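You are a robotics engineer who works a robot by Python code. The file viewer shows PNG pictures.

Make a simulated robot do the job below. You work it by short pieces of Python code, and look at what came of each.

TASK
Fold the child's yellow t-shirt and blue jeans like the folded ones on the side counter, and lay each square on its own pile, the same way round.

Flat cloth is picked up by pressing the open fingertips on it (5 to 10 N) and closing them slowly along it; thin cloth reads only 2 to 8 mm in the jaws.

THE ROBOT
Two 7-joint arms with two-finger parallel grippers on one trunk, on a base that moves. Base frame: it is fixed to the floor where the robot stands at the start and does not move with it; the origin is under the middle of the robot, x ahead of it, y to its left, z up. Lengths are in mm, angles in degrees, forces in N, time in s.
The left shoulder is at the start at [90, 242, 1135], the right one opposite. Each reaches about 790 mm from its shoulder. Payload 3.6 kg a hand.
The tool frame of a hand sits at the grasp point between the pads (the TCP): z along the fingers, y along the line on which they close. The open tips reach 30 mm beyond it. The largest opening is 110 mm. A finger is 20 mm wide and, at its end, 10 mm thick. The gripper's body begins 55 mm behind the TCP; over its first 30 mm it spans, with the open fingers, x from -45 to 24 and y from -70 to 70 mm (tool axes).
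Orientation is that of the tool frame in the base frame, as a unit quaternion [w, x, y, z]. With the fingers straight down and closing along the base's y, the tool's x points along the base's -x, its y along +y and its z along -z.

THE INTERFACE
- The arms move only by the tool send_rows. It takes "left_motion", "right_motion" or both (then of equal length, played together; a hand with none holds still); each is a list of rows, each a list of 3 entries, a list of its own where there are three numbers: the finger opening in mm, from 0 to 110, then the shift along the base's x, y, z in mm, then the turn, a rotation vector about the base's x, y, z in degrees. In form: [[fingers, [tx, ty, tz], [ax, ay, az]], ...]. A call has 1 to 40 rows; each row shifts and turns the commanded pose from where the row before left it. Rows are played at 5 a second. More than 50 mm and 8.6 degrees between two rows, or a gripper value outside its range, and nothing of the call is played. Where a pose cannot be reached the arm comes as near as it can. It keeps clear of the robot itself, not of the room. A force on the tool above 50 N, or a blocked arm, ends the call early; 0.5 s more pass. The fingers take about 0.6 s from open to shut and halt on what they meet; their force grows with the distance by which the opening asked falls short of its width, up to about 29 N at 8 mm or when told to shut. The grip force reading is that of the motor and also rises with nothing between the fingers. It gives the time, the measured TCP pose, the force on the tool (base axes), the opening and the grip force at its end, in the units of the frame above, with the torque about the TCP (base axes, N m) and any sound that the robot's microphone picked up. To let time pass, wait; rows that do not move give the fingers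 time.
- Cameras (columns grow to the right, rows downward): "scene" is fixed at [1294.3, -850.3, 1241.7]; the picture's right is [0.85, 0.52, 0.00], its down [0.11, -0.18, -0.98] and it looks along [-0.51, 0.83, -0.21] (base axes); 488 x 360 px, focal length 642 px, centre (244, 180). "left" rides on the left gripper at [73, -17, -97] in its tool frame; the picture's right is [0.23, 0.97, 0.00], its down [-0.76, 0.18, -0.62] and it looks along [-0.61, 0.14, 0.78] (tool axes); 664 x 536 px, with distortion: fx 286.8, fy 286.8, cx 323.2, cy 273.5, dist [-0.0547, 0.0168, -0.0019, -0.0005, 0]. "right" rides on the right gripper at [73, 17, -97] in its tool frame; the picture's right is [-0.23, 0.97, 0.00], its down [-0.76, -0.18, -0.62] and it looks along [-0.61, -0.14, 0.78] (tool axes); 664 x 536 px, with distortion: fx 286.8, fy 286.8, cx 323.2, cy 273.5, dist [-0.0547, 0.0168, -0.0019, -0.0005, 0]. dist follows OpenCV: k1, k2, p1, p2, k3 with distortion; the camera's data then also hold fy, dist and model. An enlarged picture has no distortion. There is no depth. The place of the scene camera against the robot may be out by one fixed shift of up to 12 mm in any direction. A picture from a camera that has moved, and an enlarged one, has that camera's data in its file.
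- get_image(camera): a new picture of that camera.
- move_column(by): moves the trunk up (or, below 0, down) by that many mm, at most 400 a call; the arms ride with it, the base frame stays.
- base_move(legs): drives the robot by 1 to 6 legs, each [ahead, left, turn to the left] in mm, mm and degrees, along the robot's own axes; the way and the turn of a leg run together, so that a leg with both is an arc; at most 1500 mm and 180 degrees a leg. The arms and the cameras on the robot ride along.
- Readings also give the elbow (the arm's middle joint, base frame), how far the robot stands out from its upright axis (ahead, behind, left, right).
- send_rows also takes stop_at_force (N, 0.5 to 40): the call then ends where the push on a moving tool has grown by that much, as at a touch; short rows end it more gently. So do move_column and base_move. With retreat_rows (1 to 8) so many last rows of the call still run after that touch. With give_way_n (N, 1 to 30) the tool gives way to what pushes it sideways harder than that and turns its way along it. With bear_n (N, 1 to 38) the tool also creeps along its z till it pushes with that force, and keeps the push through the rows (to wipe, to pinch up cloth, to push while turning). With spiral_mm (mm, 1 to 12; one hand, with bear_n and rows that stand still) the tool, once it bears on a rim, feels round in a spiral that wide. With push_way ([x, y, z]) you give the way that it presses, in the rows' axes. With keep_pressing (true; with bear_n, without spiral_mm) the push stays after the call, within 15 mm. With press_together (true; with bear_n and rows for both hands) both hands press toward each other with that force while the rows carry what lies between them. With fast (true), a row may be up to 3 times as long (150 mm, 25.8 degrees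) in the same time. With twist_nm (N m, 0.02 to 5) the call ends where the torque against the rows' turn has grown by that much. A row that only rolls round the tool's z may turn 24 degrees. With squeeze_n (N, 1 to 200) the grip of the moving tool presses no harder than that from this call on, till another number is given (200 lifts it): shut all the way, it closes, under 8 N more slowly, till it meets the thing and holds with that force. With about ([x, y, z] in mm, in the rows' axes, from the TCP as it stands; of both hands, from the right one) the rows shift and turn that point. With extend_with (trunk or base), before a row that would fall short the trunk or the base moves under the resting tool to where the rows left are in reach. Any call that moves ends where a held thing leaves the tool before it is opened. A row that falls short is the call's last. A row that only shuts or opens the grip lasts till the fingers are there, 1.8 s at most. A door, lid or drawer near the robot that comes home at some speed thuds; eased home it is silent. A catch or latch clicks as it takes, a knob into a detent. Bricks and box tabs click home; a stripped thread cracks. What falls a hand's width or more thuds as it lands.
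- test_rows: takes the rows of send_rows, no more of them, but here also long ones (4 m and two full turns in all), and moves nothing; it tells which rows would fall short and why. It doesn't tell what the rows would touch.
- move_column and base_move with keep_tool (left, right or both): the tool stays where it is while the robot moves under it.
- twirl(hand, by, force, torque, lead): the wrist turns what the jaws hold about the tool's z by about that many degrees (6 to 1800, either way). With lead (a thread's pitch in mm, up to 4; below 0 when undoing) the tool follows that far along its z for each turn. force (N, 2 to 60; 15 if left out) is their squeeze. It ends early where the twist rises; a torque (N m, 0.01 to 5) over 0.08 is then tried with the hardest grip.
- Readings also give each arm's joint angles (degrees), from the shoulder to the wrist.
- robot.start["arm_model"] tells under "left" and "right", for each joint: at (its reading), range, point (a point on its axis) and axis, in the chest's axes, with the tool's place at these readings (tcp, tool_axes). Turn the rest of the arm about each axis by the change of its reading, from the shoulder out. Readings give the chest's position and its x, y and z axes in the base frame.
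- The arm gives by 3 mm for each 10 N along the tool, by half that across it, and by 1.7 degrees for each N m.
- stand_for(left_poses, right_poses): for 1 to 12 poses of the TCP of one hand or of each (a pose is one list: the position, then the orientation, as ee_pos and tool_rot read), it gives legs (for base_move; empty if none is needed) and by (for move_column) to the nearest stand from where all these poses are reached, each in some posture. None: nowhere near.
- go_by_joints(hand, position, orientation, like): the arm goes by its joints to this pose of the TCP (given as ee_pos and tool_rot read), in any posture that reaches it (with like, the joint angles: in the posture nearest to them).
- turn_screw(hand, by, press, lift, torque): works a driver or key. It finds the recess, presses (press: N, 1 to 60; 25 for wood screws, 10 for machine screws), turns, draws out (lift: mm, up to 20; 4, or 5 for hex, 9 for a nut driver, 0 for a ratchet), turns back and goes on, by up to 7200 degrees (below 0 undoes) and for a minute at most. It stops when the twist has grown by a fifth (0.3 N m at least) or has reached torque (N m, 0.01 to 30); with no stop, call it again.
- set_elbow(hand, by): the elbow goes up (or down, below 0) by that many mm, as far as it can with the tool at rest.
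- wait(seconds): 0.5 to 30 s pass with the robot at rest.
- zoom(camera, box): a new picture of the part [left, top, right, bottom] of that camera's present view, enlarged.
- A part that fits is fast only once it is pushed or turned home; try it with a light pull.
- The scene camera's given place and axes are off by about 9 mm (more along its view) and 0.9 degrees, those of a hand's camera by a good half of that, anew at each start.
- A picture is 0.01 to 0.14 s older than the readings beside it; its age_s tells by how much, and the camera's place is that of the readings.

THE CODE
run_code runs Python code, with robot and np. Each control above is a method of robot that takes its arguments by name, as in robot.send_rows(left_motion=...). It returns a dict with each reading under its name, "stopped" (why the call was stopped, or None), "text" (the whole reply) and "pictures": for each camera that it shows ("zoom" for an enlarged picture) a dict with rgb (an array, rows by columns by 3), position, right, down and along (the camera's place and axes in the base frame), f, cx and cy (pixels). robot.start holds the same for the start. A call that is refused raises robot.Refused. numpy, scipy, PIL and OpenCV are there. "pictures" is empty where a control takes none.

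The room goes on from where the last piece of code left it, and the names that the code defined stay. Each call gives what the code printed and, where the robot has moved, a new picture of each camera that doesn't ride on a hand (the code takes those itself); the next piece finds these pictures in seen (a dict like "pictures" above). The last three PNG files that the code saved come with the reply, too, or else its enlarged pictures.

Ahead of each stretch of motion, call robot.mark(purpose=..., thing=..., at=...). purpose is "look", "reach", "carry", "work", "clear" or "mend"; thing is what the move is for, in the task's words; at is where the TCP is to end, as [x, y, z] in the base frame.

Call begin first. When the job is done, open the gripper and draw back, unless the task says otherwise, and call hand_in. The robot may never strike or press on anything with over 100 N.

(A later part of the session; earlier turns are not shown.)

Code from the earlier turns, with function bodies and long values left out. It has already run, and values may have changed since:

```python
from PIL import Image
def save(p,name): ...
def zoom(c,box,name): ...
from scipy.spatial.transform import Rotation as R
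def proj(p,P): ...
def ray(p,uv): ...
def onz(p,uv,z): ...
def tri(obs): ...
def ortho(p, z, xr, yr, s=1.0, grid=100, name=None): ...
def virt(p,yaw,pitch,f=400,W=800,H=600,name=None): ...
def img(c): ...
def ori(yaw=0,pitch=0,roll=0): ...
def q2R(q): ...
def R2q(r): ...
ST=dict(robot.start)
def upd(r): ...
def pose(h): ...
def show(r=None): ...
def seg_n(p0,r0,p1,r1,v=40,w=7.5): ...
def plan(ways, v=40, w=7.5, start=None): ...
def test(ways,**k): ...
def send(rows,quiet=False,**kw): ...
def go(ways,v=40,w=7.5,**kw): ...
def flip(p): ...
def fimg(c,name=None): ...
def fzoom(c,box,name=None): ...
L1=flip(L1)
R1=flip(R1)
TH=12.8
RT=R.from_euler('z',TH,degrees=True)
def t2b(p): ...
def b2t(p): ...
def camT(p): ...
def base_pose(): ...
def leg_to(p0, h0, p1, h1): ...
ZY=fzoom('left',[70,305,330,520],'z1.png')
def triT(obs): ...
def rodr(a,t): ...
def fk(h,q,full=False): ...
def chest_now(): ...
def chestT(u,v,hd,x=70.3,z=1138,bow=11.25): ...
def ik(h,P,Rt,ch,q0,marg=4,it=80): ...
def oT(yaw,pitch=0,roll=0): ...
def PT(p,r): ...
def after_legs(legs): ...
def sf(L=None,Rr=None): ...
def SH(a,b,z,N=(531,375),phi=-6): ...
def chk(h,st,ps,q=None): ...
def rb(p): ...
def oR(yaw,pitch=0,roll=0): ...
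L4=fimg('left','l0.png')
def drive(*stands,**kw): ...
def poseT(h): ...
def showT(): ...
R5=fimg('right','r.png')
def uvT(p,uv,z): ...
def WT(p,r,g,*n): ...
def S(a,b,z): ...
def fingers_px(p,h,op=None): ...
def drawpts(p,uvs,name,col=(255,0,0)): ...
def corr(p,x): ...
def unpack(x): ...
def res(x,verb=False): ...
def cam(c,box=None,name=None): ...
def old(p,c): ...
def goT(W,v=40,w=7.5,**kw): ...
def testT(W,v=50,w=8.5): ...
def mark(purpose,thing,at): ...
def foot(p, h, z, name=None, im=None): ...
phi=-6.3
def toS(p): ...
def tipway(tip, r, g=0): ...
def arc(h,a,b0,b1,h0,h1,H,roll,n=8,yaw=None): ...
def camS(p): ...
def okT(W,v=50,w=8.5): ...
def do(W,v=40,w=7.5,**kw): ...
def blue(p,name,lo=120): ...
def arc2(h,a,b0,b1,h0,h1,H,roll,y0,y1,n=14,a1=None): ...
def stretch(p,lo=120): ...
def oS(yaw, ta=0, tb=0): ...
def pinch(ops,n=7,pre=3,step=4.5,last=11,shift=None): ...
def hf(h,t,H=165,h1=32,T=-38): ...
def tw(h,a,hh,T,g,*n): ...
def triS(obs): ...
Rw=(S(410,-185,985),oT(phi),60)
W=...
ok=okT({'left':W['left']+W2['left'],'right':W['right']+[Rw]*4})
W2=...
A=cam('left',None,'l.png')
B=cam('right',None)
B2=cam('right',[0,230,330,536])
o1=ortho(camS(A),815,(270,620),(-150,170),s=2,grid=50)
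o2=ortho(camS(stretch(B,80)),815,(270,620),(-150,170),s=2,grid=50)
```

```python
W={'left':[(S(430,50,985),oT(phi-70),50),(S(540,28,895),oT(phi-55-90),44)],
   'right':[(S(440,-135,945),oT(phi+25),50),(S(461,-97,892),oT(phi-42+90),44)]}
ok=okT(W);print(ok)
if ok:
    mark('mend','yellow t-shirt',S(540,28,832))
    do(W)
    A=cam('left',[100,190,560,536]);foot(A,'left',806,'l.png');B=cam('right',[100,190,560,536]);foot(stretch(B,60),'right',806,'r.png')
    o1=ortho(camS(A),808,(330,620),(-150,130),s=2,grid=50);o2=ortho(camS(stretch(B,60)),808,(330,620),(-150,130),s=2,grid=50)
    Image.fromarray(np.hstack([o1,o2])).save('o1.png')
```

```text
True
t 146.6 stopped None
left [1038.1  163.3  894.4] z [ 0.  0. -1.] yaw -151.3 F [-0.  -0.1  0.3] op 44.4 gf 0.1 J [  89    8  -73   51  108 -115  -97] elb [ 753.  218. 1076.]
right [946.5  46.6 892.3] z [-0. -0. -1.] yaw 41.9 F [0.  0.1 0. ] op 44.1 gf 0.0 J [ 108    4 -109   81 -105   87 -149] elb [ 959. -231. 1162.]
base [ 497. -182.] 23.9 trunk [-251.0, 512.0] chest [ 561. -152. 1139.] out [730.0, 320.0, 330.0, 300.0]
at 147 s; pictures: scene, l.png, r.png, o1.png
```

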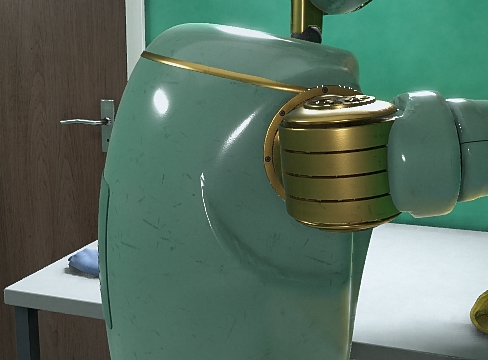

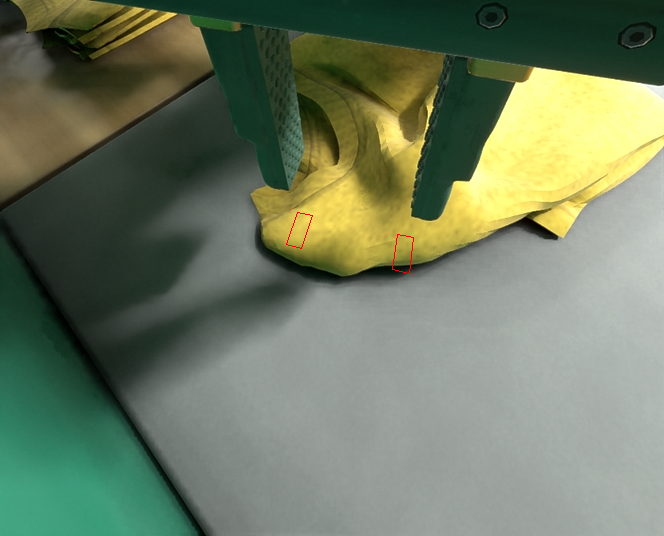

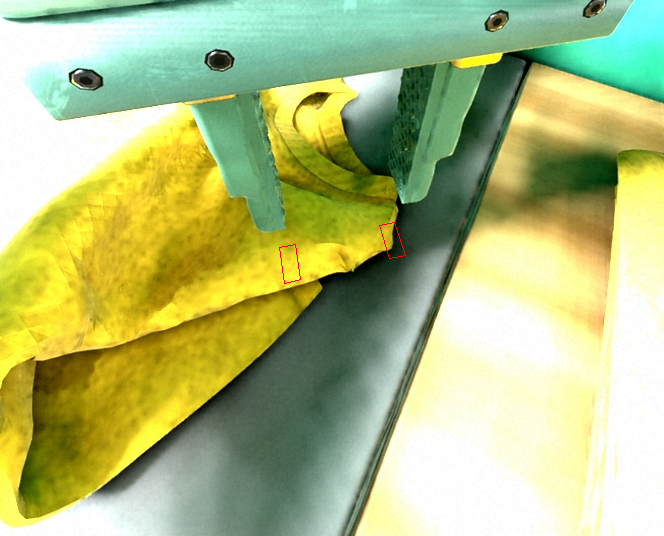

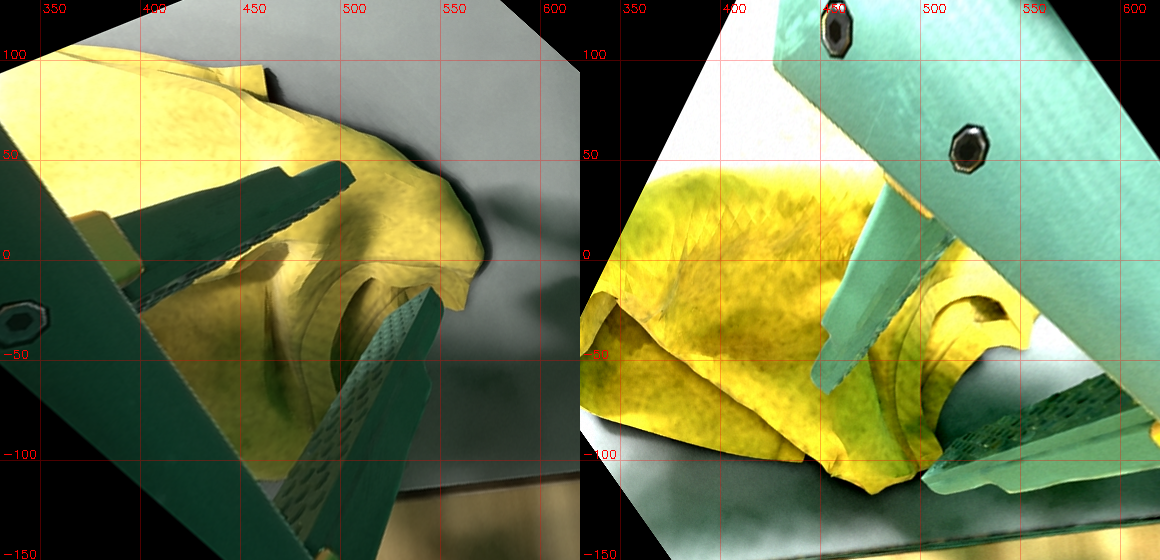

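```python
PLn=(542,30);PRn=(458,-94)
def relay(yr):
    pts=[(470,70,.5),(400,130,1),(320,160,1),(232,150,1),(280,150,1),(335,125,1),(382,78,1),(410,28,1)]
    W={'left':[],'right':[]}
    for a,hh,f in pts:
        dl=(1-f)
        W['left'].append(tipway(S(a+dl*30,88+dl*(30-88),802+hh),oT(phi-90-55*dl)))
        W['right'].append(tipway(S(a-dl*30,-74+dl*(-20),799+hh),oT(yr+(42-yr)*dl)))
    return W
for yr in (70,62,55,48):
    W=relay(yr);W={'left':[(S(*PLn,834),None,44)]+W['left'],'right':[(S(*PRn,832),None,40)]+W['right']}
    if okT(W): print('ok',yr);break
```

```text
ok 70
at 147 s; pictures: scene
```

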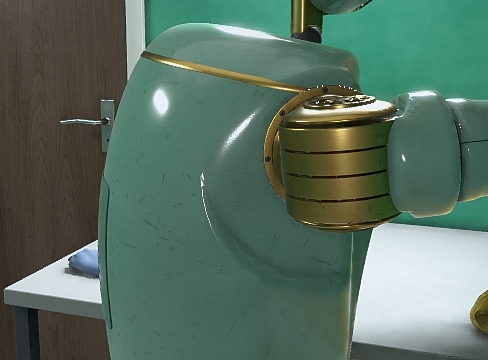

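```python
do({'left':[(S(*PLn,840),None,44)],'right':[(S(*PRn,838),None,40)]},v=25)
pinch({'left':44,'right':40},n=9)
A=cam('left',[160,200,500,480],'l.png');B=cam('right',[160,200,500,480]);blue(B,'r.png',60)
```

```text
t 147.7 stopped None
left [1041.4  164.3  840.5] z [ 0.  0. -1.] yaw -151.3 F [0.1 0.1 0.8] op 44.4 gf 0.0 J [  84    6  -73   45  101 -107 -104] elb [ 755.  202. 1051.]
right [944.6  50.2 838.4] z [-0. -0. -1.] yaw 41.9 F [ 0.1 -0.1  0.6] op 40.2 gf 0.1 J [ 102    2 -112   77 -108   82 -147] elb [ 955. -221. 1128.]
base [ 497. -182.] 23.9 trunk [-251.0, 512.0] chest [ 561. -152. 1139.] out [740.0, 320.0, 320.0, 300.0]
t 152.1 [('left', 14.7, [-0.5, -0.4, 2.3]), ('right', 11.2, [0.0, 0.1, 2.8])]
t 157.2 stopped None
left [1042.3  165.4  835.6] z [-0.  0. -1.] yaw -151.1 F [-0.6  0.4  3.6] op 3.5 gf 8.2 J [  84    5  -72   42  100 -106 -106] elb [ 756.  196. 1050.]
right [943.8  51.4 833.5] z [ 0.    0.01 -1.  ] yaw 42.2 F [-0.5 -0.2  3.2] op 6.3 gf 16.0 J [ 101    2 -112   77 -108   81 -147] elb [ 955. -221. 1125.]
base [ 497. -182.] 23.9 trunk [-253.0, 511.0] chest [ 560. -153. 1139.] out [740.0, 320.0, 310.0, 300.0]
at 157 s; pictures: scene, l.png, r.png
```

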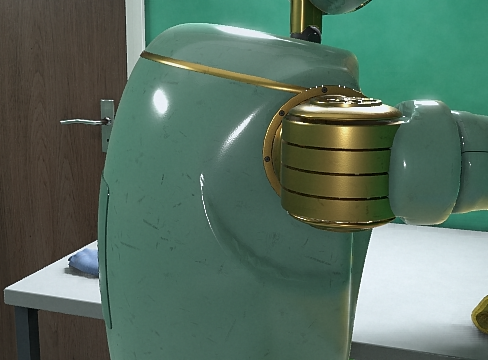

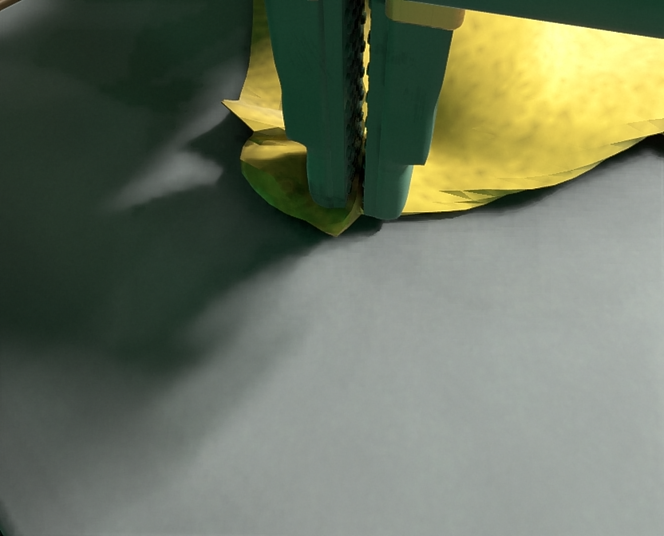

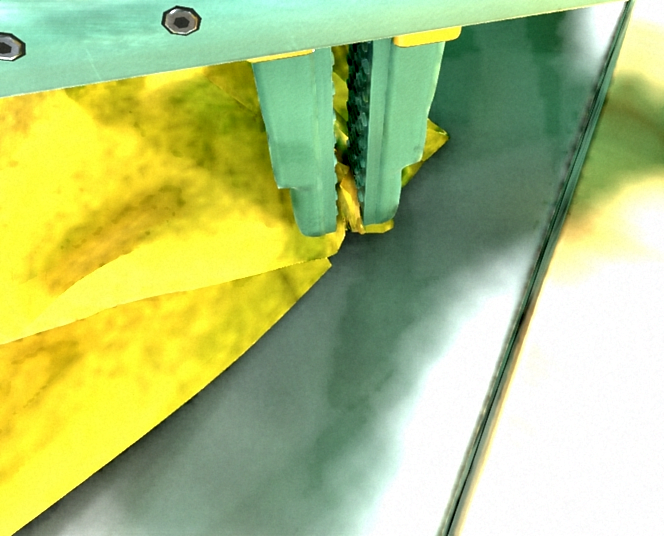

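```python
W=relay(70)
W1={'left':[tipway(S(535,36,835),oT(phi-90-50))],'right':[tipway(S(458,-94,832),oT(44))]}
do({h:W1[h]+W[h][:1] for h in W},v=20,w=5)
A=cam('left',None,'l.png');B=cam('right',None);blue(B,'r.png',60)
```

```text
t 159.1 stopped None
left [987.2 198.9 900.5] z [ 0. -0. -1.] yaw -123.9 F [ 0.1 -0.3 -0.3] op 3.1 gf 7.6 J [  87   22  -74   71  114 -117  -63] elb [ 709.  280. 1072.]
right [942.   60.2 897. ] z [-0.   -0.01 -1.  ] yaw 55.7 F [-0.2  0.1  0. ] op 5.9 gf 15.5 J [ 109    1 -110   78 -103   87 -163] elb [ 951. -217. 1167.]
base [ 497. -182.] 23.9 trunk [-253.0, 511.0] chest [ 561. -152. 1139.] out [680.0, 320.0, 410.0, 300.0]
at 159 s; pictures: scene, l.png, r.png
```

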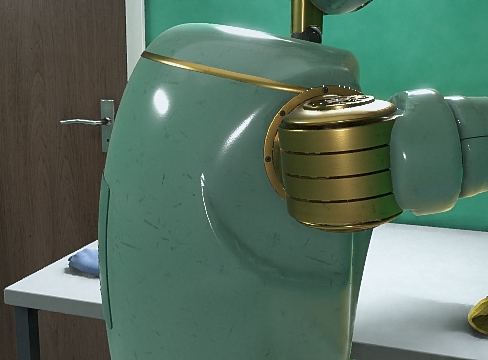

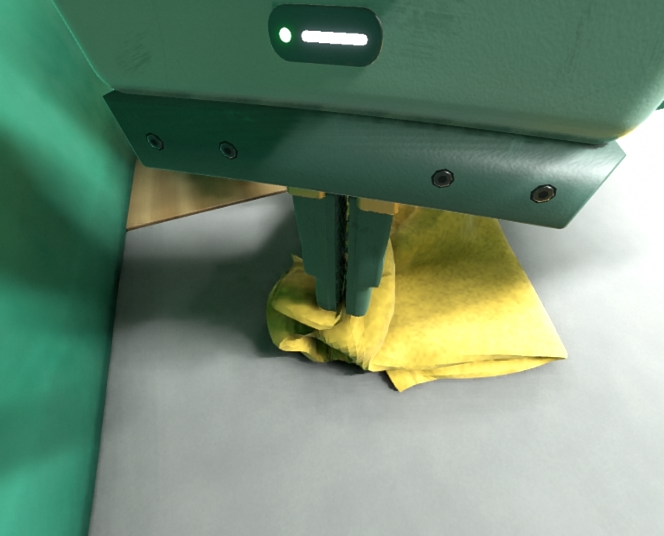

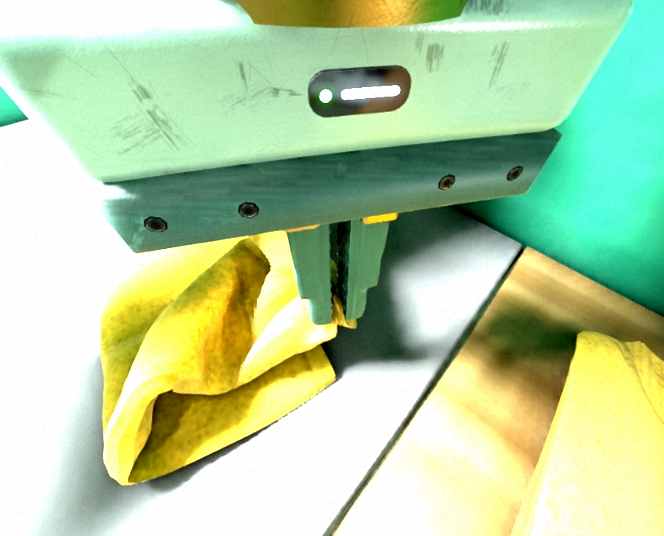

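```python
do({h:W[h][1:4] for h in W},v=22,w=5)
A=cam('left',None,'l.png');B=cam('right',None);blue(B,'r.png',60);SS=cam('scene',[330,180,488,360],'z1.png')
```

```text
t 164.3 stopped None
left [740.  256.2 982.3] z [-0.  0. -1.] yaw -96.2 F [-0.2 -2.  -0.3] op 3.1 gf 6.7 J [ 100   70  -80  128  135 -120  -22] elb [ 485.  389. 1137.]
right [721.7  95.6 979.2] z [ 0.    0.01 -1.  ] yaw 70.0 F [ 0.5  1.8 -0.1] op 5.9 gf 15.9 J [ 119  -17  -97   91 -100   92 -148] elb [ 879. -142. 1223.]
base [ 497. -182.] 23.9 trunk [-253.0, 511.0] chest [ 561. -152. 1139.] out [460.0, 320.0, 590.0, 310.0]
at 165 s; pictures: scene, l.png, r.png, z1.png
```

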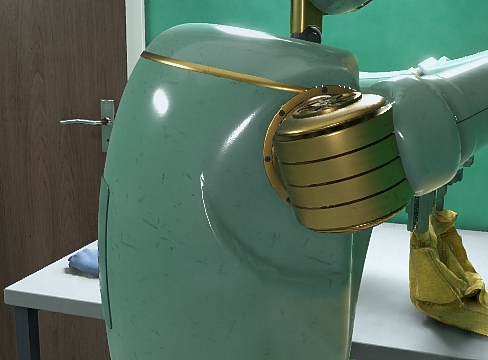

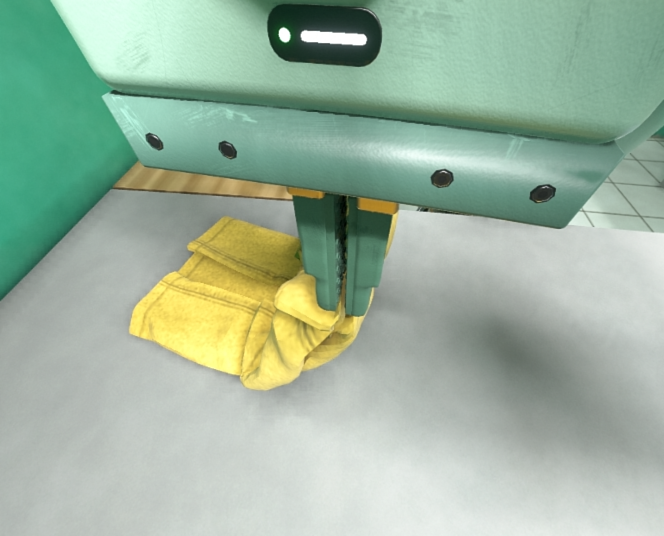

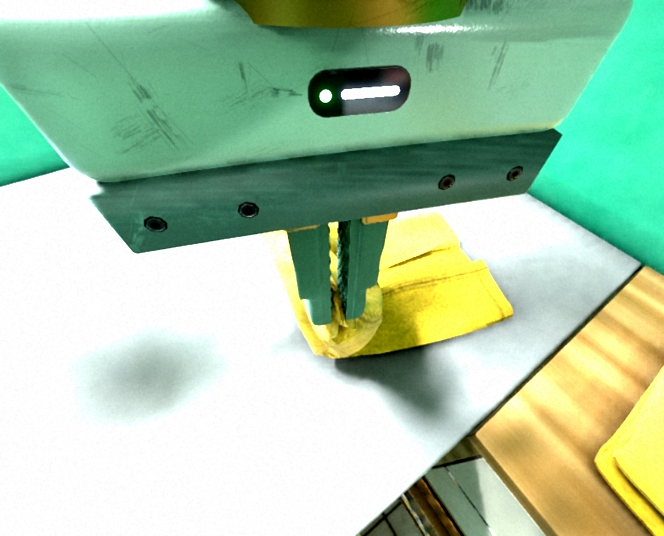

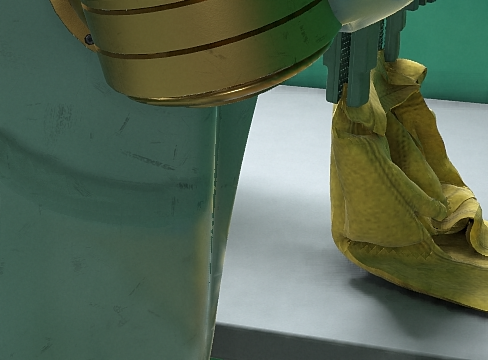

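```python
A2=cam('left',[110,195,420,420],'l.png');S2=cam('scene',[395,195,488,345],'z1.png')
o1=ortho(camS(A),808,(180,500),(-130,140),s=2,grid=50);o2=ortho(camS(stretch(B,60)),808,(180,500),(-130,140),s=2,grid=50)
Image.fromarray(np.hstack([o1,o2])).save('o1.png')
```

```text
at 165 s; pictures: l.png, z1.png, o1.png
```

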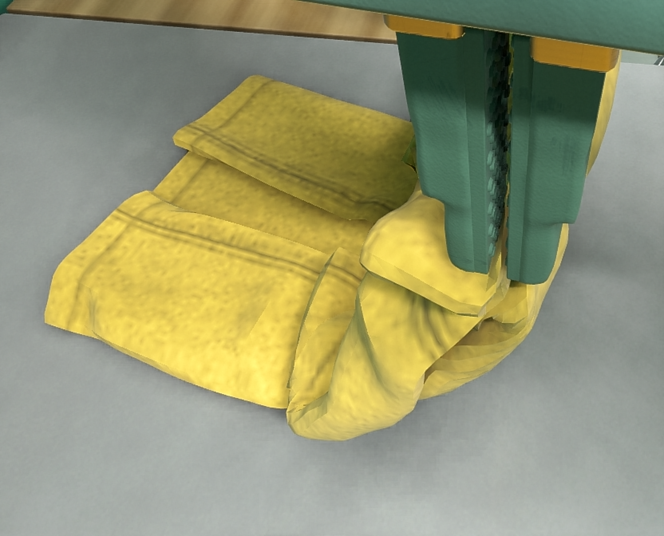

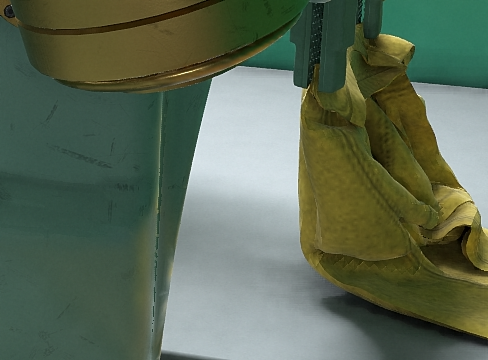

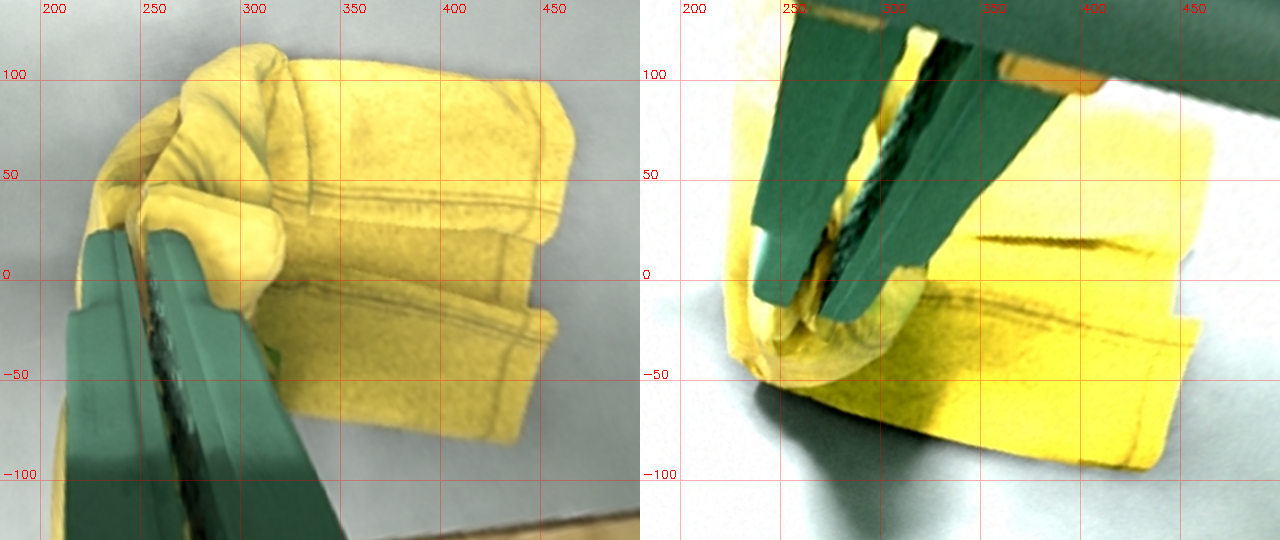

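```python
o1=ortho(old(ZY,'left'),826,(830,1130),(-280,-20),s=2,grid=50);o2=ortho(old(L4,'left'),826,(830,1130),(-280,-20),s=2,grid=50);o3=ortho(stretch(old(R5,'right'),140),826,(830,1130),(-280,-20),s=2,grid=50)
Image.fromarray(np.hstack([o1,o2,o3])).save('o1.png')
v=virt(old(L1,'left'),-25,0,f=500,W=900,H=600,name='v1.png')
v2=virt(old(R1,'right'),-35,5,f=500,W=900,H=600,name='v2.png')
print(v['position'],v2['position'])
```

```text
[  97.96993372  352.05411015 1297.89115661] [ -12.94635156  -10.63801676 1270.949623  ]
at 165 s; pictures: o1.png, v1.png, v2.png
```

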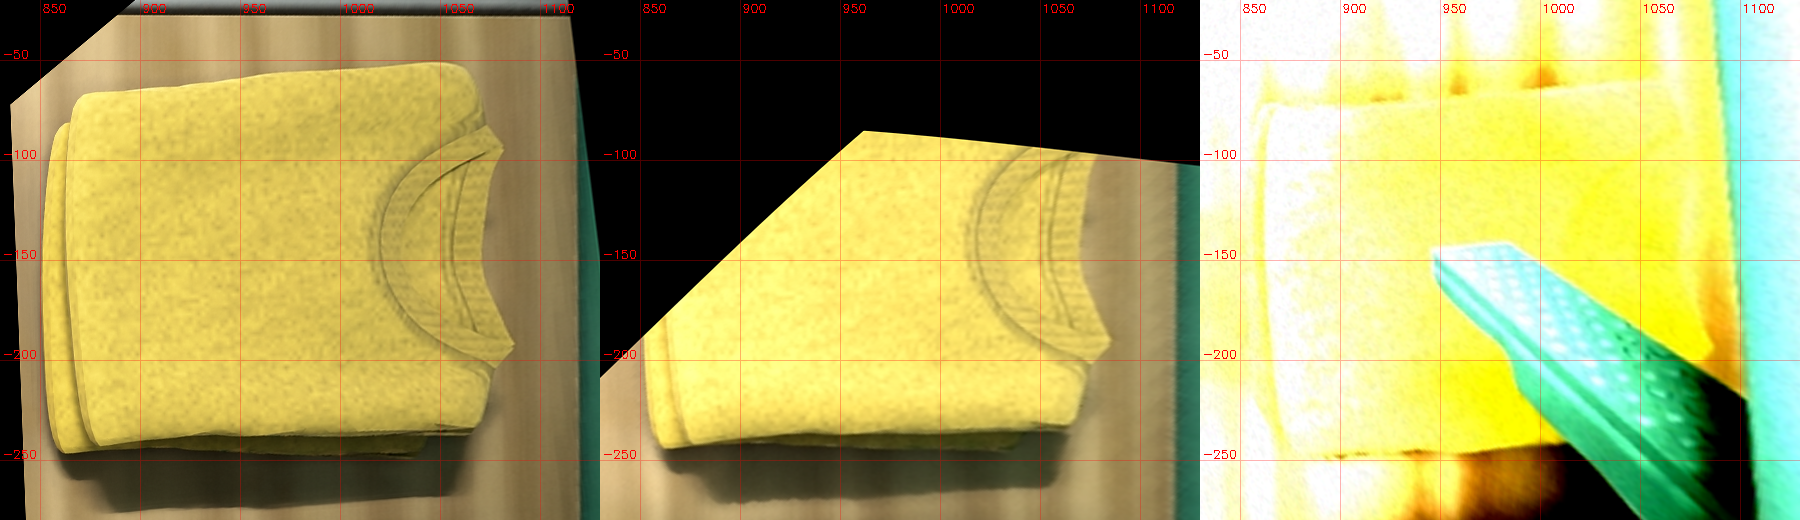

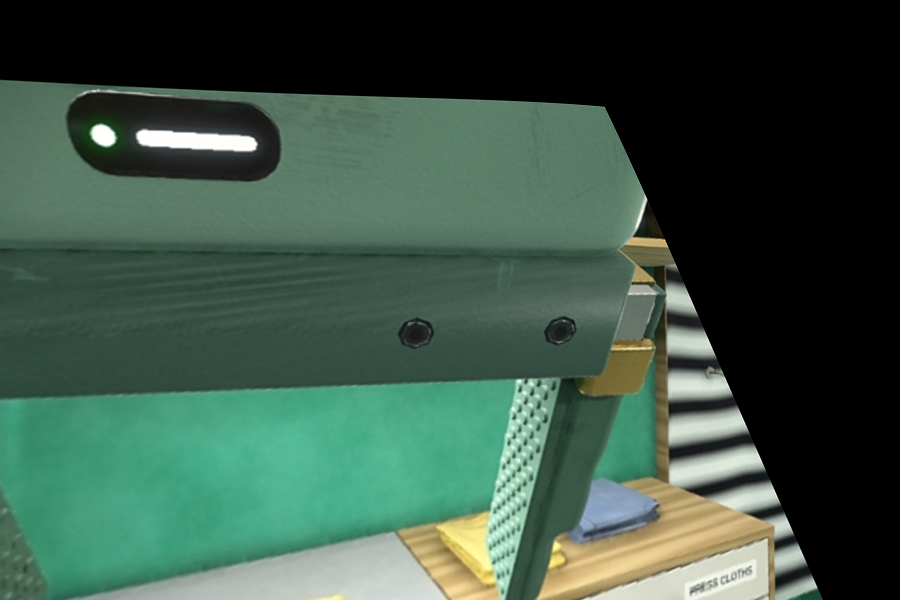

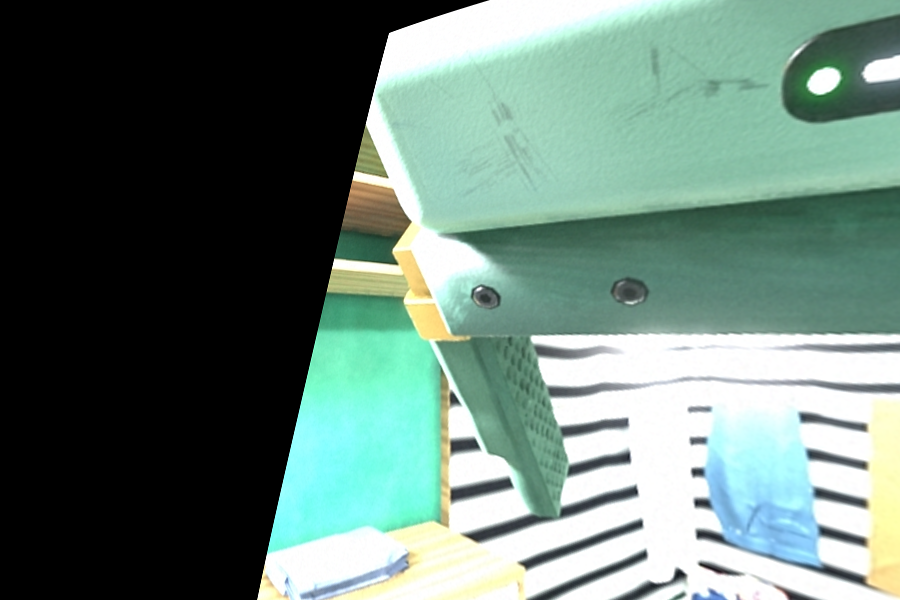

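```python
def oA(yaw,T,ax):
    # yaw (table frame), then fingers leaning toward direction ax (deg, table frame) by T
    bv=R.from_euler('z',ax+TH,degrees=True).apply([0,1,0])
    return R.from_rotvec(-bv*T,degrees=True)*oT(yaw)
def pair(u,v,z,T,ax,dyr=-14,half=77,g=0):
    n=np.array([-np.sin(np.radians(ax)),np.cos(np.radians(ax)),0]);c=np.array([u,v,z],float)
    return tipway(c+half*n+[0,0,3],oA(ax-90,T,ax),g),tipway(c-half*n,oA(ax+90+dyr,T,ax),g)
def pairs(lst,**k):
    P=[pair(*a,**k) for a in lst];return {'left':[p[0] for p in P],'right':[p[1] for p in P]}
def simT(W,st=None,q=None,verb=True):
    ch=chestT(*st) if st else (b2t(ST['chest position']),RT.inv().as_matrix()@np.array(ST['chest axes']).T)
    out={}
    for h in W:
        qq=np.array(ST[h+'_joint angles']) if q is None else q[h]
        for w in W[h]:
            qq,e,el=ik(h,w[0],RT.inv()*w[1],ch,qq)
            if verb: print(h,np.round(w[0]),'err',round(e,1),qq.round(),'elb',el.round())
        out[h]=qq
    return out
lst=[(790,170,1020,20,-6),(860,165,1090,45,-6),(920,155,1150,65,-6),(960,100,1215,75,-3),(1040,-60,1220,78,2),(1060,-145,1215,78,3),(980,-150,1130,65,3),(900,-153,1040,45,3),(850,-156,975,25,3),(900,-153,970,15,3),(980,-150,915,5,3),(1020,-147,860,0,3)]
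W=pairs(lst);simT(W);print(okT(W))
```

```text
left [ 788.  248. 1051.] err 0.3 [ 101.   71.  -70.  128.  127. -107.  -28.] elb [ 481.  390. 1145.]
left [ 847.  244. 1114.] err 0.0 [ 97.  71. -60. 128. 108. -84. -37.] elb [ 480.  390. 1140.]
left [ 901.  234. 1166.] err 0.0 [ 92.  66. -56. 126.  87. -66. -37.] elb [ 503.  389. 1128.]
left [ 935.  178. 1226.] err 0.0 [ 98.  53. -57. 126.  73. -75. -19.] elb [ 576.  375. 1141.]
left [1008.   16. 1229.] err 0.0 [105.  18. -68. 115.  60. -99.   9.] elb [ 729.  264. 1169.]
left [1027.  -70. 1224.] err 0.2 [ 108.    2.  -72.  105.   58. -106.   17.] elb [ 769.  189. 1180.]
left [ 949.  -75. 1146.] err 0.0 [ 103.    4.  -73.  120.   79. -128.   36.] elb [ 769.  196. 1153.]
left [ 875.  -77. 1064.] err 0.2 [ 103.    4.  -78.  129.  104. -135.   54.] elb [ 768.  200. 1152.]
left [ 833.  -80. 1005.] err 0.0 [  99.    5.  -80.  127.  116. -130.   54.] elb [ 768.  201. 1129.]
left [ 888.  -77. 1002.] err 0.0 [  95.    3.  -75.  109.  121. -131.   38.] elb [ 770.  191. 1108.]
left [973. -73. 948.] err 0.1 [  85.   -7.  -70.   79.  114. -132.   16.] elb [ 778.  140. 1061.]
left [1016.  -70.  893.] err 0.1 [  80.  -15.  -65.   56.  101. -127.   -3.] elb [ 779.   91. 1042.]
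right [ 772.   94. 1048.] err 0.3 [ 129.  -19.  -94.   87. -114.  113. -160.] elb [ 856. -144. 1268.]
right [ 831.   91. 1111.] err 9.4 [ 143.  -19. -100.   88. -125.  121. -168.] elb [ 823. -159. 1321.]
right [ 885.   81. 1163.] err 14.7 [ 154.  -19. -110.   91. -129.  117. -168.] elb [ 789. -175. 1358.]
right [ 927.   25. 1223.] err 0.8 [ 166.  -12. -117.  101. -128.  110. -168.] elb [ 767. -224. 1401.]
right [1013. -138. 1226.] err 2.3 [ 166.   23. -125.  132. -152.  108. -168.] elb [ 847. -401. 1396.]
right [1035. -223. 1221.] err 34.6 [ 166.   38. -131.  140. -160.  109. -168.] elb [ 865. -473. 1362.]
right [ 957. -228. 1143.] err 53.8 [ 166.   30. -124.  140. -133.  108. -168.] elb [ 856. -436. 1383.]
right [ 883. -231. 1061.] err 74.9 [ 148.   29. -109.  140. -120.  115. -167.] elb [ 913. -398. 1339.]
right [ 841. -234. 1002.] err 75.2 [ 129.   33. -102.  140. -116.  114. -167.] elb [ 963. -397. 1259.]
right [ 896. -230.  999.] err 30.5 [ 161.   30. -143.  140.  -90.   63. -168.] elb [ 880. -429. 1366.]
right [ 981. -227.  945.] err 30.2 [ 144.   41. -143.  133. -110.   66. -168.] elb [ 935. -461. 1286.]
right [1024. -224.  890.] err 46.1 [ 132.   41. -143.  123. -114.   61. -168.] elb [ 959. -448. 1244.]
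TEST: right hand would fall short: row 17, 19, 20, 21, 22, 23, 25, 28, 30, 31, 33 (row 17: joint 1, 7 at its end (1 is at the shoulder); short by 30.0 mm and 0.0 degrees; another posture of the arm reaches the last pose; with extend_with the robot looks for a place from which the rows are in reach)
False
at 165 s; pictures: scene
```

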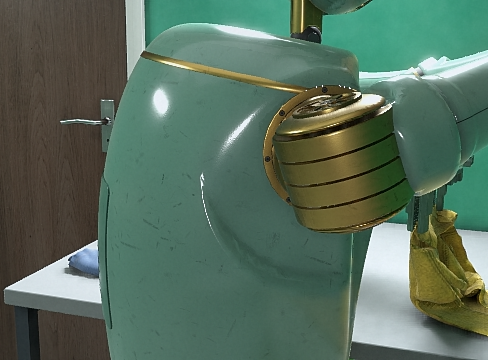

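```python
def pS(a,hh,b=8,T=0,dyr=-22,half=77,ax=None):
    ax=phi if ax is None else ax
    p=S(a,b,799+hh);return pair(p[0],p[1],p[2],T,ax,dyr=dyr,half=half)
def pSs(lst,**k):
    P=[pS(*a,**k) for a in lst];return {'left':[p[0] for p in P],'right':[p[1] for p in P]}
W=pSs([(280,205,8,5),(335,265,8,10)],ax=-8);simT(W)
if okT(W):
    do(W,v=22)
    A=cam('left',None,'l.png');B=cam('right',None);blue(B,'r.png',60);SS=cam('scene',[330,130,488,360],'z1.png')
```

```text
left [ 786.  248. 1037.] err 0.2 [ 106.   63.  -77.  120.  140. -122.  -21.] elb [ 524.  386. 1155.]
left [ 838.  242. 1097.] err 0.2 [ 112.   54.  -76.  109.  144. -125.  -21.] elb [ 567.  374. 1181.]
right [ 765.   95. 1034.] err 0.2 [ 127.  -15.  -96.   87.  -98.  100. -148.] elb [ 877. -159. 1262.]
right [ 817.   90. 1094.] err 0.2 [ 135.  -11.  -97.   81.  -97.  106. -161.] elb [ 870. -182. 1300.]
t 167.0 stopped None
left [ 837.2  242.  1095.8] z [ 0.18 -0.02 -0.98] yaw -98.1 F [-0.  -0.6 -0.2] op 3.1 gf 7.3 J [ 112   55  -76  110  143 -125  -21] elb [ 565.  374. 1181.]
right [ 816.8   88.9 1093.6] z [ 0.17 -0.03 -0.99] yaw 59.8 F [ 0.1  0.6 -0.5] op 5.2 gf 28.7 J [ 136  -11  -98   81  -96  106 -161] elb [ 869. -182. 1302.]
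base [ 497. -182.] 23.9 trunk [-253.0, 511.0] chest [ 561. -152. 1139.] out [530.0, 320.0, 550.0, 300.0]
at 167 s; pictures: scene, l.png, r.png, z1.png
```

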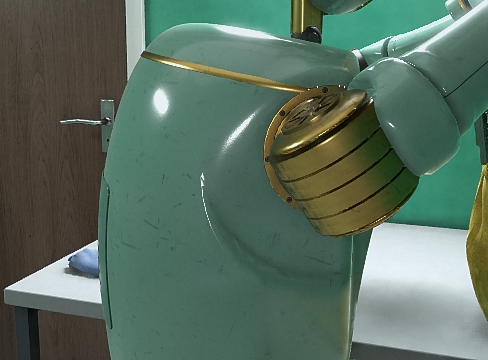

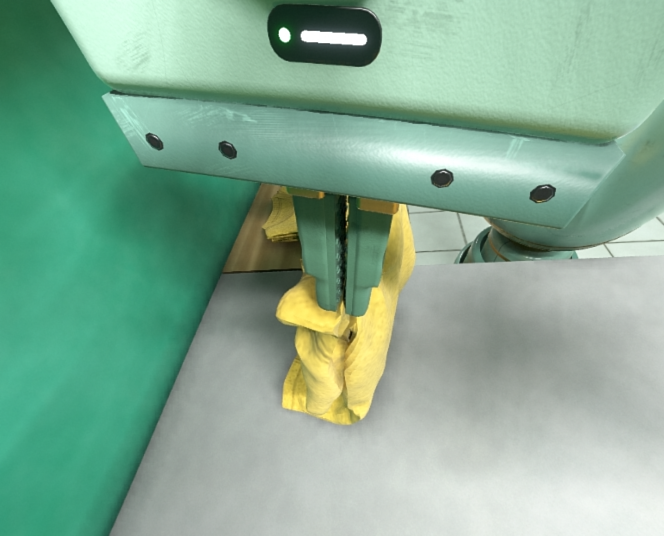

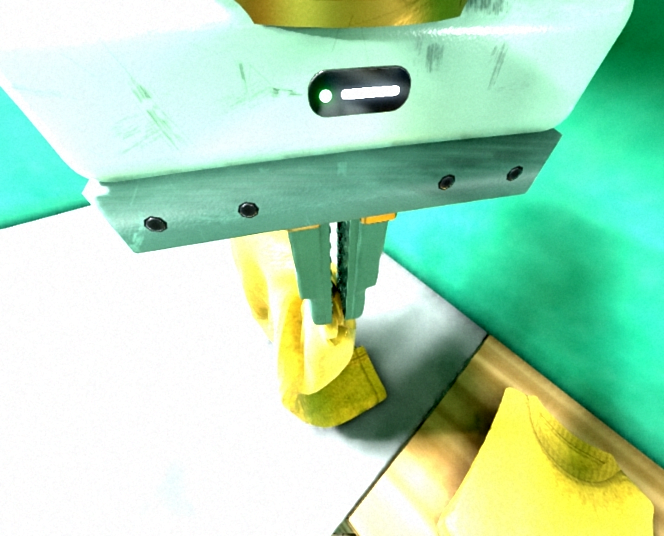

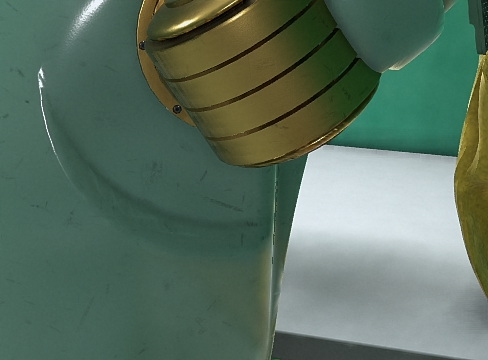

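```python
A2=cam('left',[250,260,430,440],'l.png');B2=cam('right',[220,220,420,440]);blue(B2,'r.png',60)
print(toS(onz(A,[(283,406),(287,375),(350,424)],805)),toS(onz(B,[(386,398),(360,349),(325,426)],805)))
```

```text
[[457.2  98.5]
 [464.4  59.1]
 [366.8 104. ]] [[440.2 -95.4]
 [456.  -21.3]
 [353.9 -76.5]]
at 167 s; pictures: l.png, r.png
```

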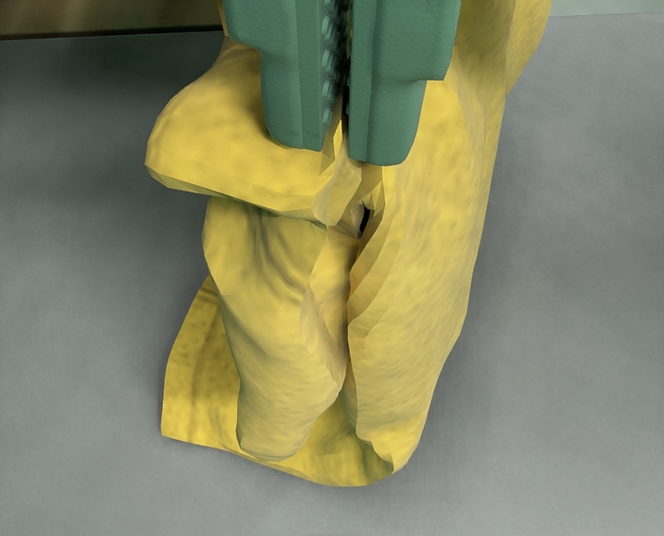

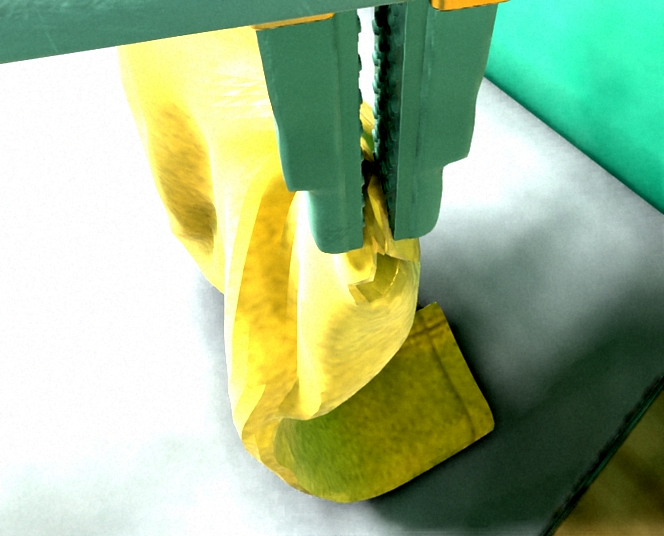

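```python
W=pSs([(275,212,14,6),(228,152,18,0)],ax=-9,half=76,dyr=-16)
mark('mend','yellow t-shirt',W['left'][-1][0])
do(W,v=20)
A=cam('left',None);A2=cam('left',[110,195,420,420],'l.png');B=cam('right',None);S2=cam('scene',[395,195,488,345],'z1.png')
o1=ortho(camS(A),808,(180,500),(-130,140),s=2,grid=50);o2=ortho(camS(stretch(B,60)),808,(180,500),(-130,140),s=2,grid=50)
Image.fromarray(np.hstack([o1,o2])).save('o1.png')
```

```text
t 169.6 stopped None
left [739.7 261.1 983.9] z [ 0.  0. -1.] yaw -99.0 F [ 0.3 -0.2  0.5] op 3.1 gf 7.1 J [  99   71  -79  127  136 -120  -25] elb [ 483.  390. 1136.]
right [715.8 112.2 980.3] z [ 0.  0. -1.] yaw 64.9 F [-0.1  0.2 -0.3] op 5.2 gf 28.6 J [ 119  -21  -97   86 -100   94 -145] elb [ 866. -130. 1220.]
base [ 497. -182.] 23.9 trunk [-253.0, 511.0] chest [ 561. -152. 1139.] out [460.0, 320.0, 590.0, 310.0]
at 170 s; pictures: scene, l.png, z1.png, o1.png
```

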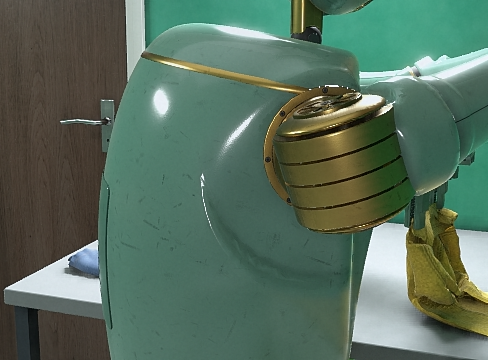

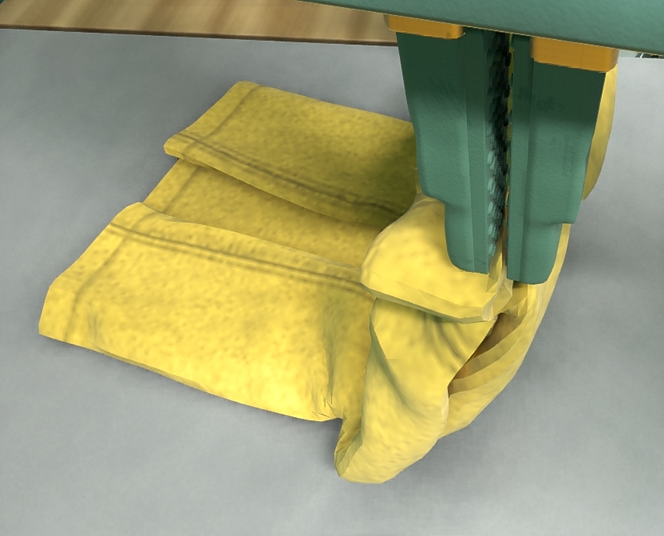

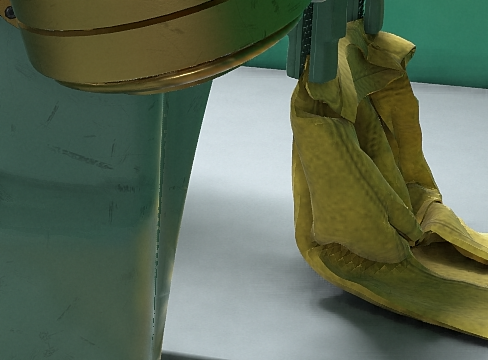

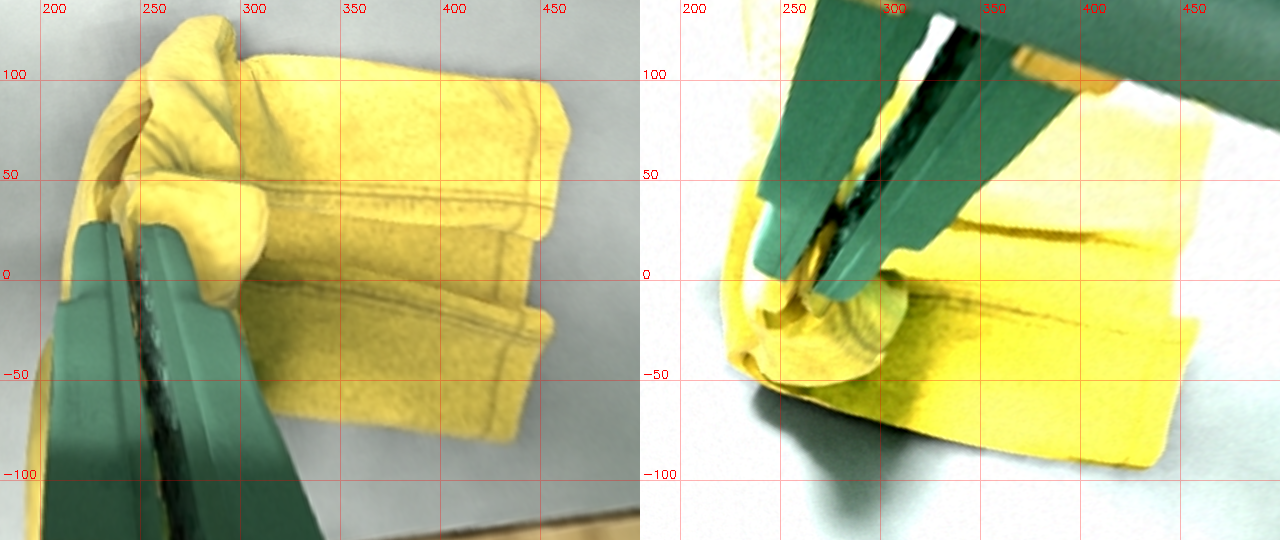

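```python
W=pSs([(185,125,18,12),(135,85,20,25),(90,48,22,38),(68,32,23,42)],ax=-9,half=76,dyr=-5)
q=simT(pSs([(228,152,18,0)],ax=-9,half=76,dyr=-16),st=(445,-228,65));simT(W,st=(445,-228,65),q=q)
```

```text
left [739. 262. 984.] err 0.0 [  98.   -9.  -73.   51.  121. -127.  -61.] elb [ 462.  198. 1124.]
right [716. 112. 981.] err 0.0 [ 121.   31. -105.  117. -105.   94. -126.] elb [ 939.  -65. 1223.]
left [691. 268. 956.] err 0.1 [  88.    9.  -68.   78.  113. -115.  -61.] elb [ 373.  242. 1072.]
left [635. 276. 914.] err 0.0 [  73.   24.  -59.   96.  102. -102.  -71.] elb [ 282.  240. 1006.]
left [585. 284. 874.] err 0.0 [ 56.  35. -49. 103.  96. -85. -90.] elb [204. 206. 957.]
left [561. 288. 856.] err 0.0 [ 50.  38. -45. 104.  97. -79. -98.] elb [177. 189. 945.]
right [667. 118. 953.] err 0.2 [ 122.   14. -110.  113. -109.   98. -127.] elb [ 870.   -4. 1233.]
right [611. 126. 911.] err 0.0 [ 119.   -7. -115.  101. -111.  104. -123.] elb [ 771.   45. 1217.]
right [561. 134. 871.] err 0.2 [  98.  -19. -108.   83. -150.  143. -145.] elb [ 707.   63. 1108.]
right [537. 137. 853.] err 23.7 [  92.  -19. -106.   81. -160.  148. -149.] elb [ 704.   59. 1080.]
at 170 s; pictures: none, as the robot has not moved
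```

```python
mark('mend','yellow t-shirt',poseT('left')[0])
drive((447,-228,66),keep_tool='both')
W=pSs([(190,125,18,10),(145,88,20,20),(105,55,22,30),(82,40,23,33)],ax=-9,half=76,dyr=-5)
simT(W);print(okT(W))
```

```text
t 176.3 stopped None
left [738.3 262.6 983.8] z [-0.  0. -1.] yaw -98.9 F [-0.4 -0.3  0.1] op 3.1 gf 7.3 J [  99  -10  -76   49  122 -124  -63] elb [ 461.  195. 1131.]
right [714.9 113.6 981.1] z [ 0. -0. -1.] yaw 65.3 F [-0.1  0.2 -0.3] op 5.2 gf 28.6 J [ 122   32 -107  119 -104   93 -124] elb [ 941.  -58. 1228.]
base [ 448. -225.] 66.8 trunk [-252.0, 511.0] chest [ 476. -162. 1139.] out [660.0, 300.0, 300.0, 450.0]
left [697. 267. 957.] err 0.1 [  91.    6.  -72.   74.  114. -114.  -63.] elb [ 382.  238. 1087.]
left [647. 275. 918.] err 0.0 [  79.   20.  -67.   91.  105. -103.  -69.] elb [ 303.  246. 1034.]
left [603. 282. 883.] err 0.0 [ 67.  30. -60.  99.  98. -90. -81.] elb [234. 228. 989.]
left [579. 285. 867.] err 0.0 [ 62.  35. -57. 102.  97. -86. -87.] elb [205. 216. 976.]
right [673. 117. 954.] err 0.1 [ 122.   18. -110.  116. -108.   95. -126.] elb [ 883.   -4. 1234.]
right [623. 125. 915.] err 0.0 [ 119.    0. -114.  107. -110.  100. -120.] elb [ 803.   43. 1220.]
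right [579. 132. 880.] err 0.0 [ 116.  -16. -119.   93. -110.  105. -121.] elb [ 719.   65. 1195.]
right [555. 135. 864.] err 0.1 [ 105.  -19. -114.   86. -126.  121. -129.] elb [ 704.   71. 1144.]
True
at 176 s; pictures: scene
```

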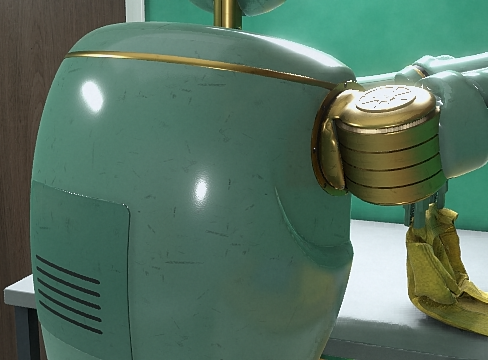

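```python
mark('mend','yellow t-shirt',W['left'][-1][0])
do(W,v=20)
A=cam('left',None,'l.png');B=cam('right',None);blue(B,'r.png',60);SS=cam('scene',[340,220,488,350],'z1.png')
```

```text
t 179.2 stopped None
left [577.9 284.7 867.5] z [ 0.54 -0.09 -0.84] yaw -98.8 F [ 0.1 -0.5  0.9] op 3.1 gf 6.9 J [ 61  35 -56 102  97 -86 -87] elb [204. 215. 976.]
right [554.7 135.1 864.3] z [ 0.54 -0.08 -0.84] yaw 74.8 F [0.4 0.2 0.2] op 5.2 gf 29.3 J [ 110  -21 -119   86 -116  112 -124] elb [ 691.   70. 1168.]
base [ 448. -225.] 66.8 trunk [-252.0, 511.0] chest [ 475. -163. 1140.] out [600.0, 300.0, 480.0, 310.0]
at 179 s; pictures: scene, l.png, r.png, z1.png
```

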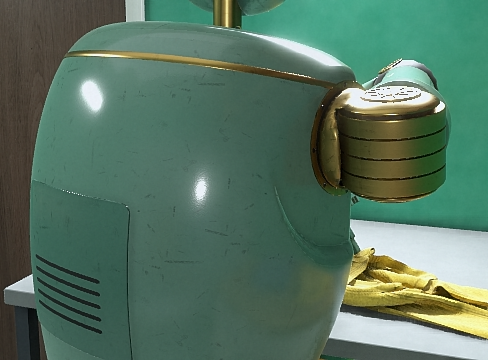

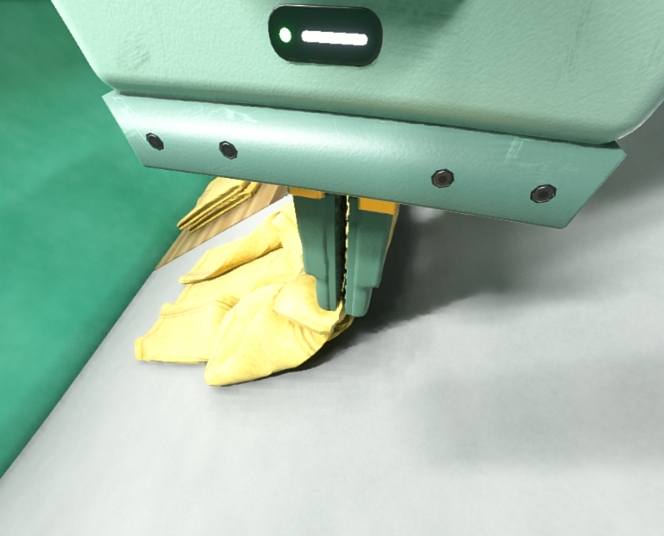

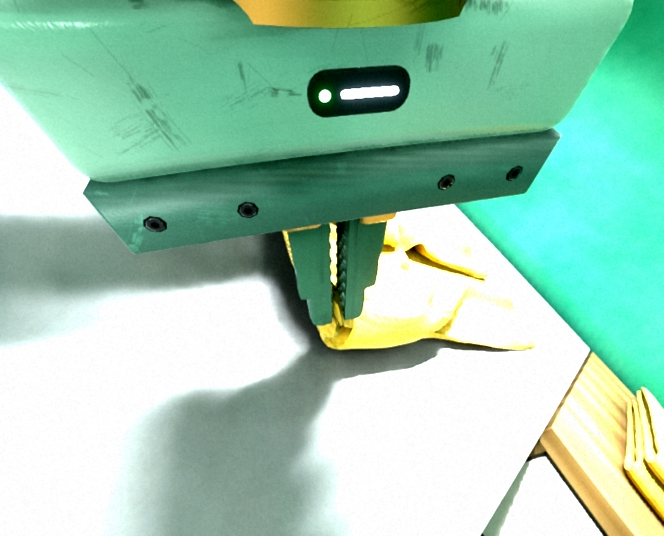

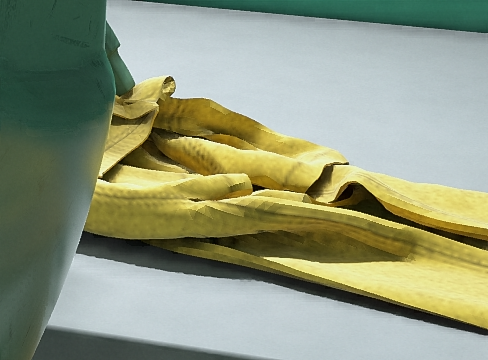

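```python
W=pSs([(76,26,23,33)],ax=-9,half=76,dyr=-5)
W2=pSs([(66,30,24,30),(35,50,26,22)],ax=-9,half=76,dyr=-5)
W={h:[W[h][0]]+[w[:2]+(24,3) for w in W2[h]] for h in W}
W['left']+=[(S(50,80,950),oT(phi-60),60),(S(90,25,1040),oT(phi,6),110)]
W['right']+=[(S(130,-90,950),oT(phi+55),60),(S(340,-60,1020),oT(phi+15),110)]
mark('clear','yellow t-shirt',W['left'][-1][0])
do(W)
A=cam('left',None);A2=cam('left',[180,200,520,536],'l.png');B=cam('right',None);SS=cam('scene',[340,220,488,350],'z1.png')
o1=ortho(camS(A),808,(-30,330),(-150,180),s=2,grid=50);o2=ortho(camS(stretch(B,100)),808,(250,500),(-150,180),s=2,grid=50)
Image.fromarray(np.hstack([o1,o2])).save('o1.png')
```

```text
t 184.9 stopped None
left [ 592.   209.2 1039.9] z [ 0.1  -0.01 -0.99] yaw -6.5 F [-0.2  0.1  0. ] op 109.9 gf 0.1 J [ 116   24  -90  104  136 -104   41] elb [ 287.  255. 1211.]
right [ 829.6   97.5 1020.1] z [-0. -0. -1.] yaw 8.9 F [0.3 0.  0. ] op 109.9 gf 0.1 J [ 116   51  -93  116 -116  114  -96] elb [ 996. -139. 1188.]
base [ 448. -225.] 66.7 trunk [-252.0, 511.0] chest [ 475. -162. 1139.] out [520.0, 300.0, 390.0, 530.0]
at 185 s; pictures: scene, l.png, z1.png, o1.png
```

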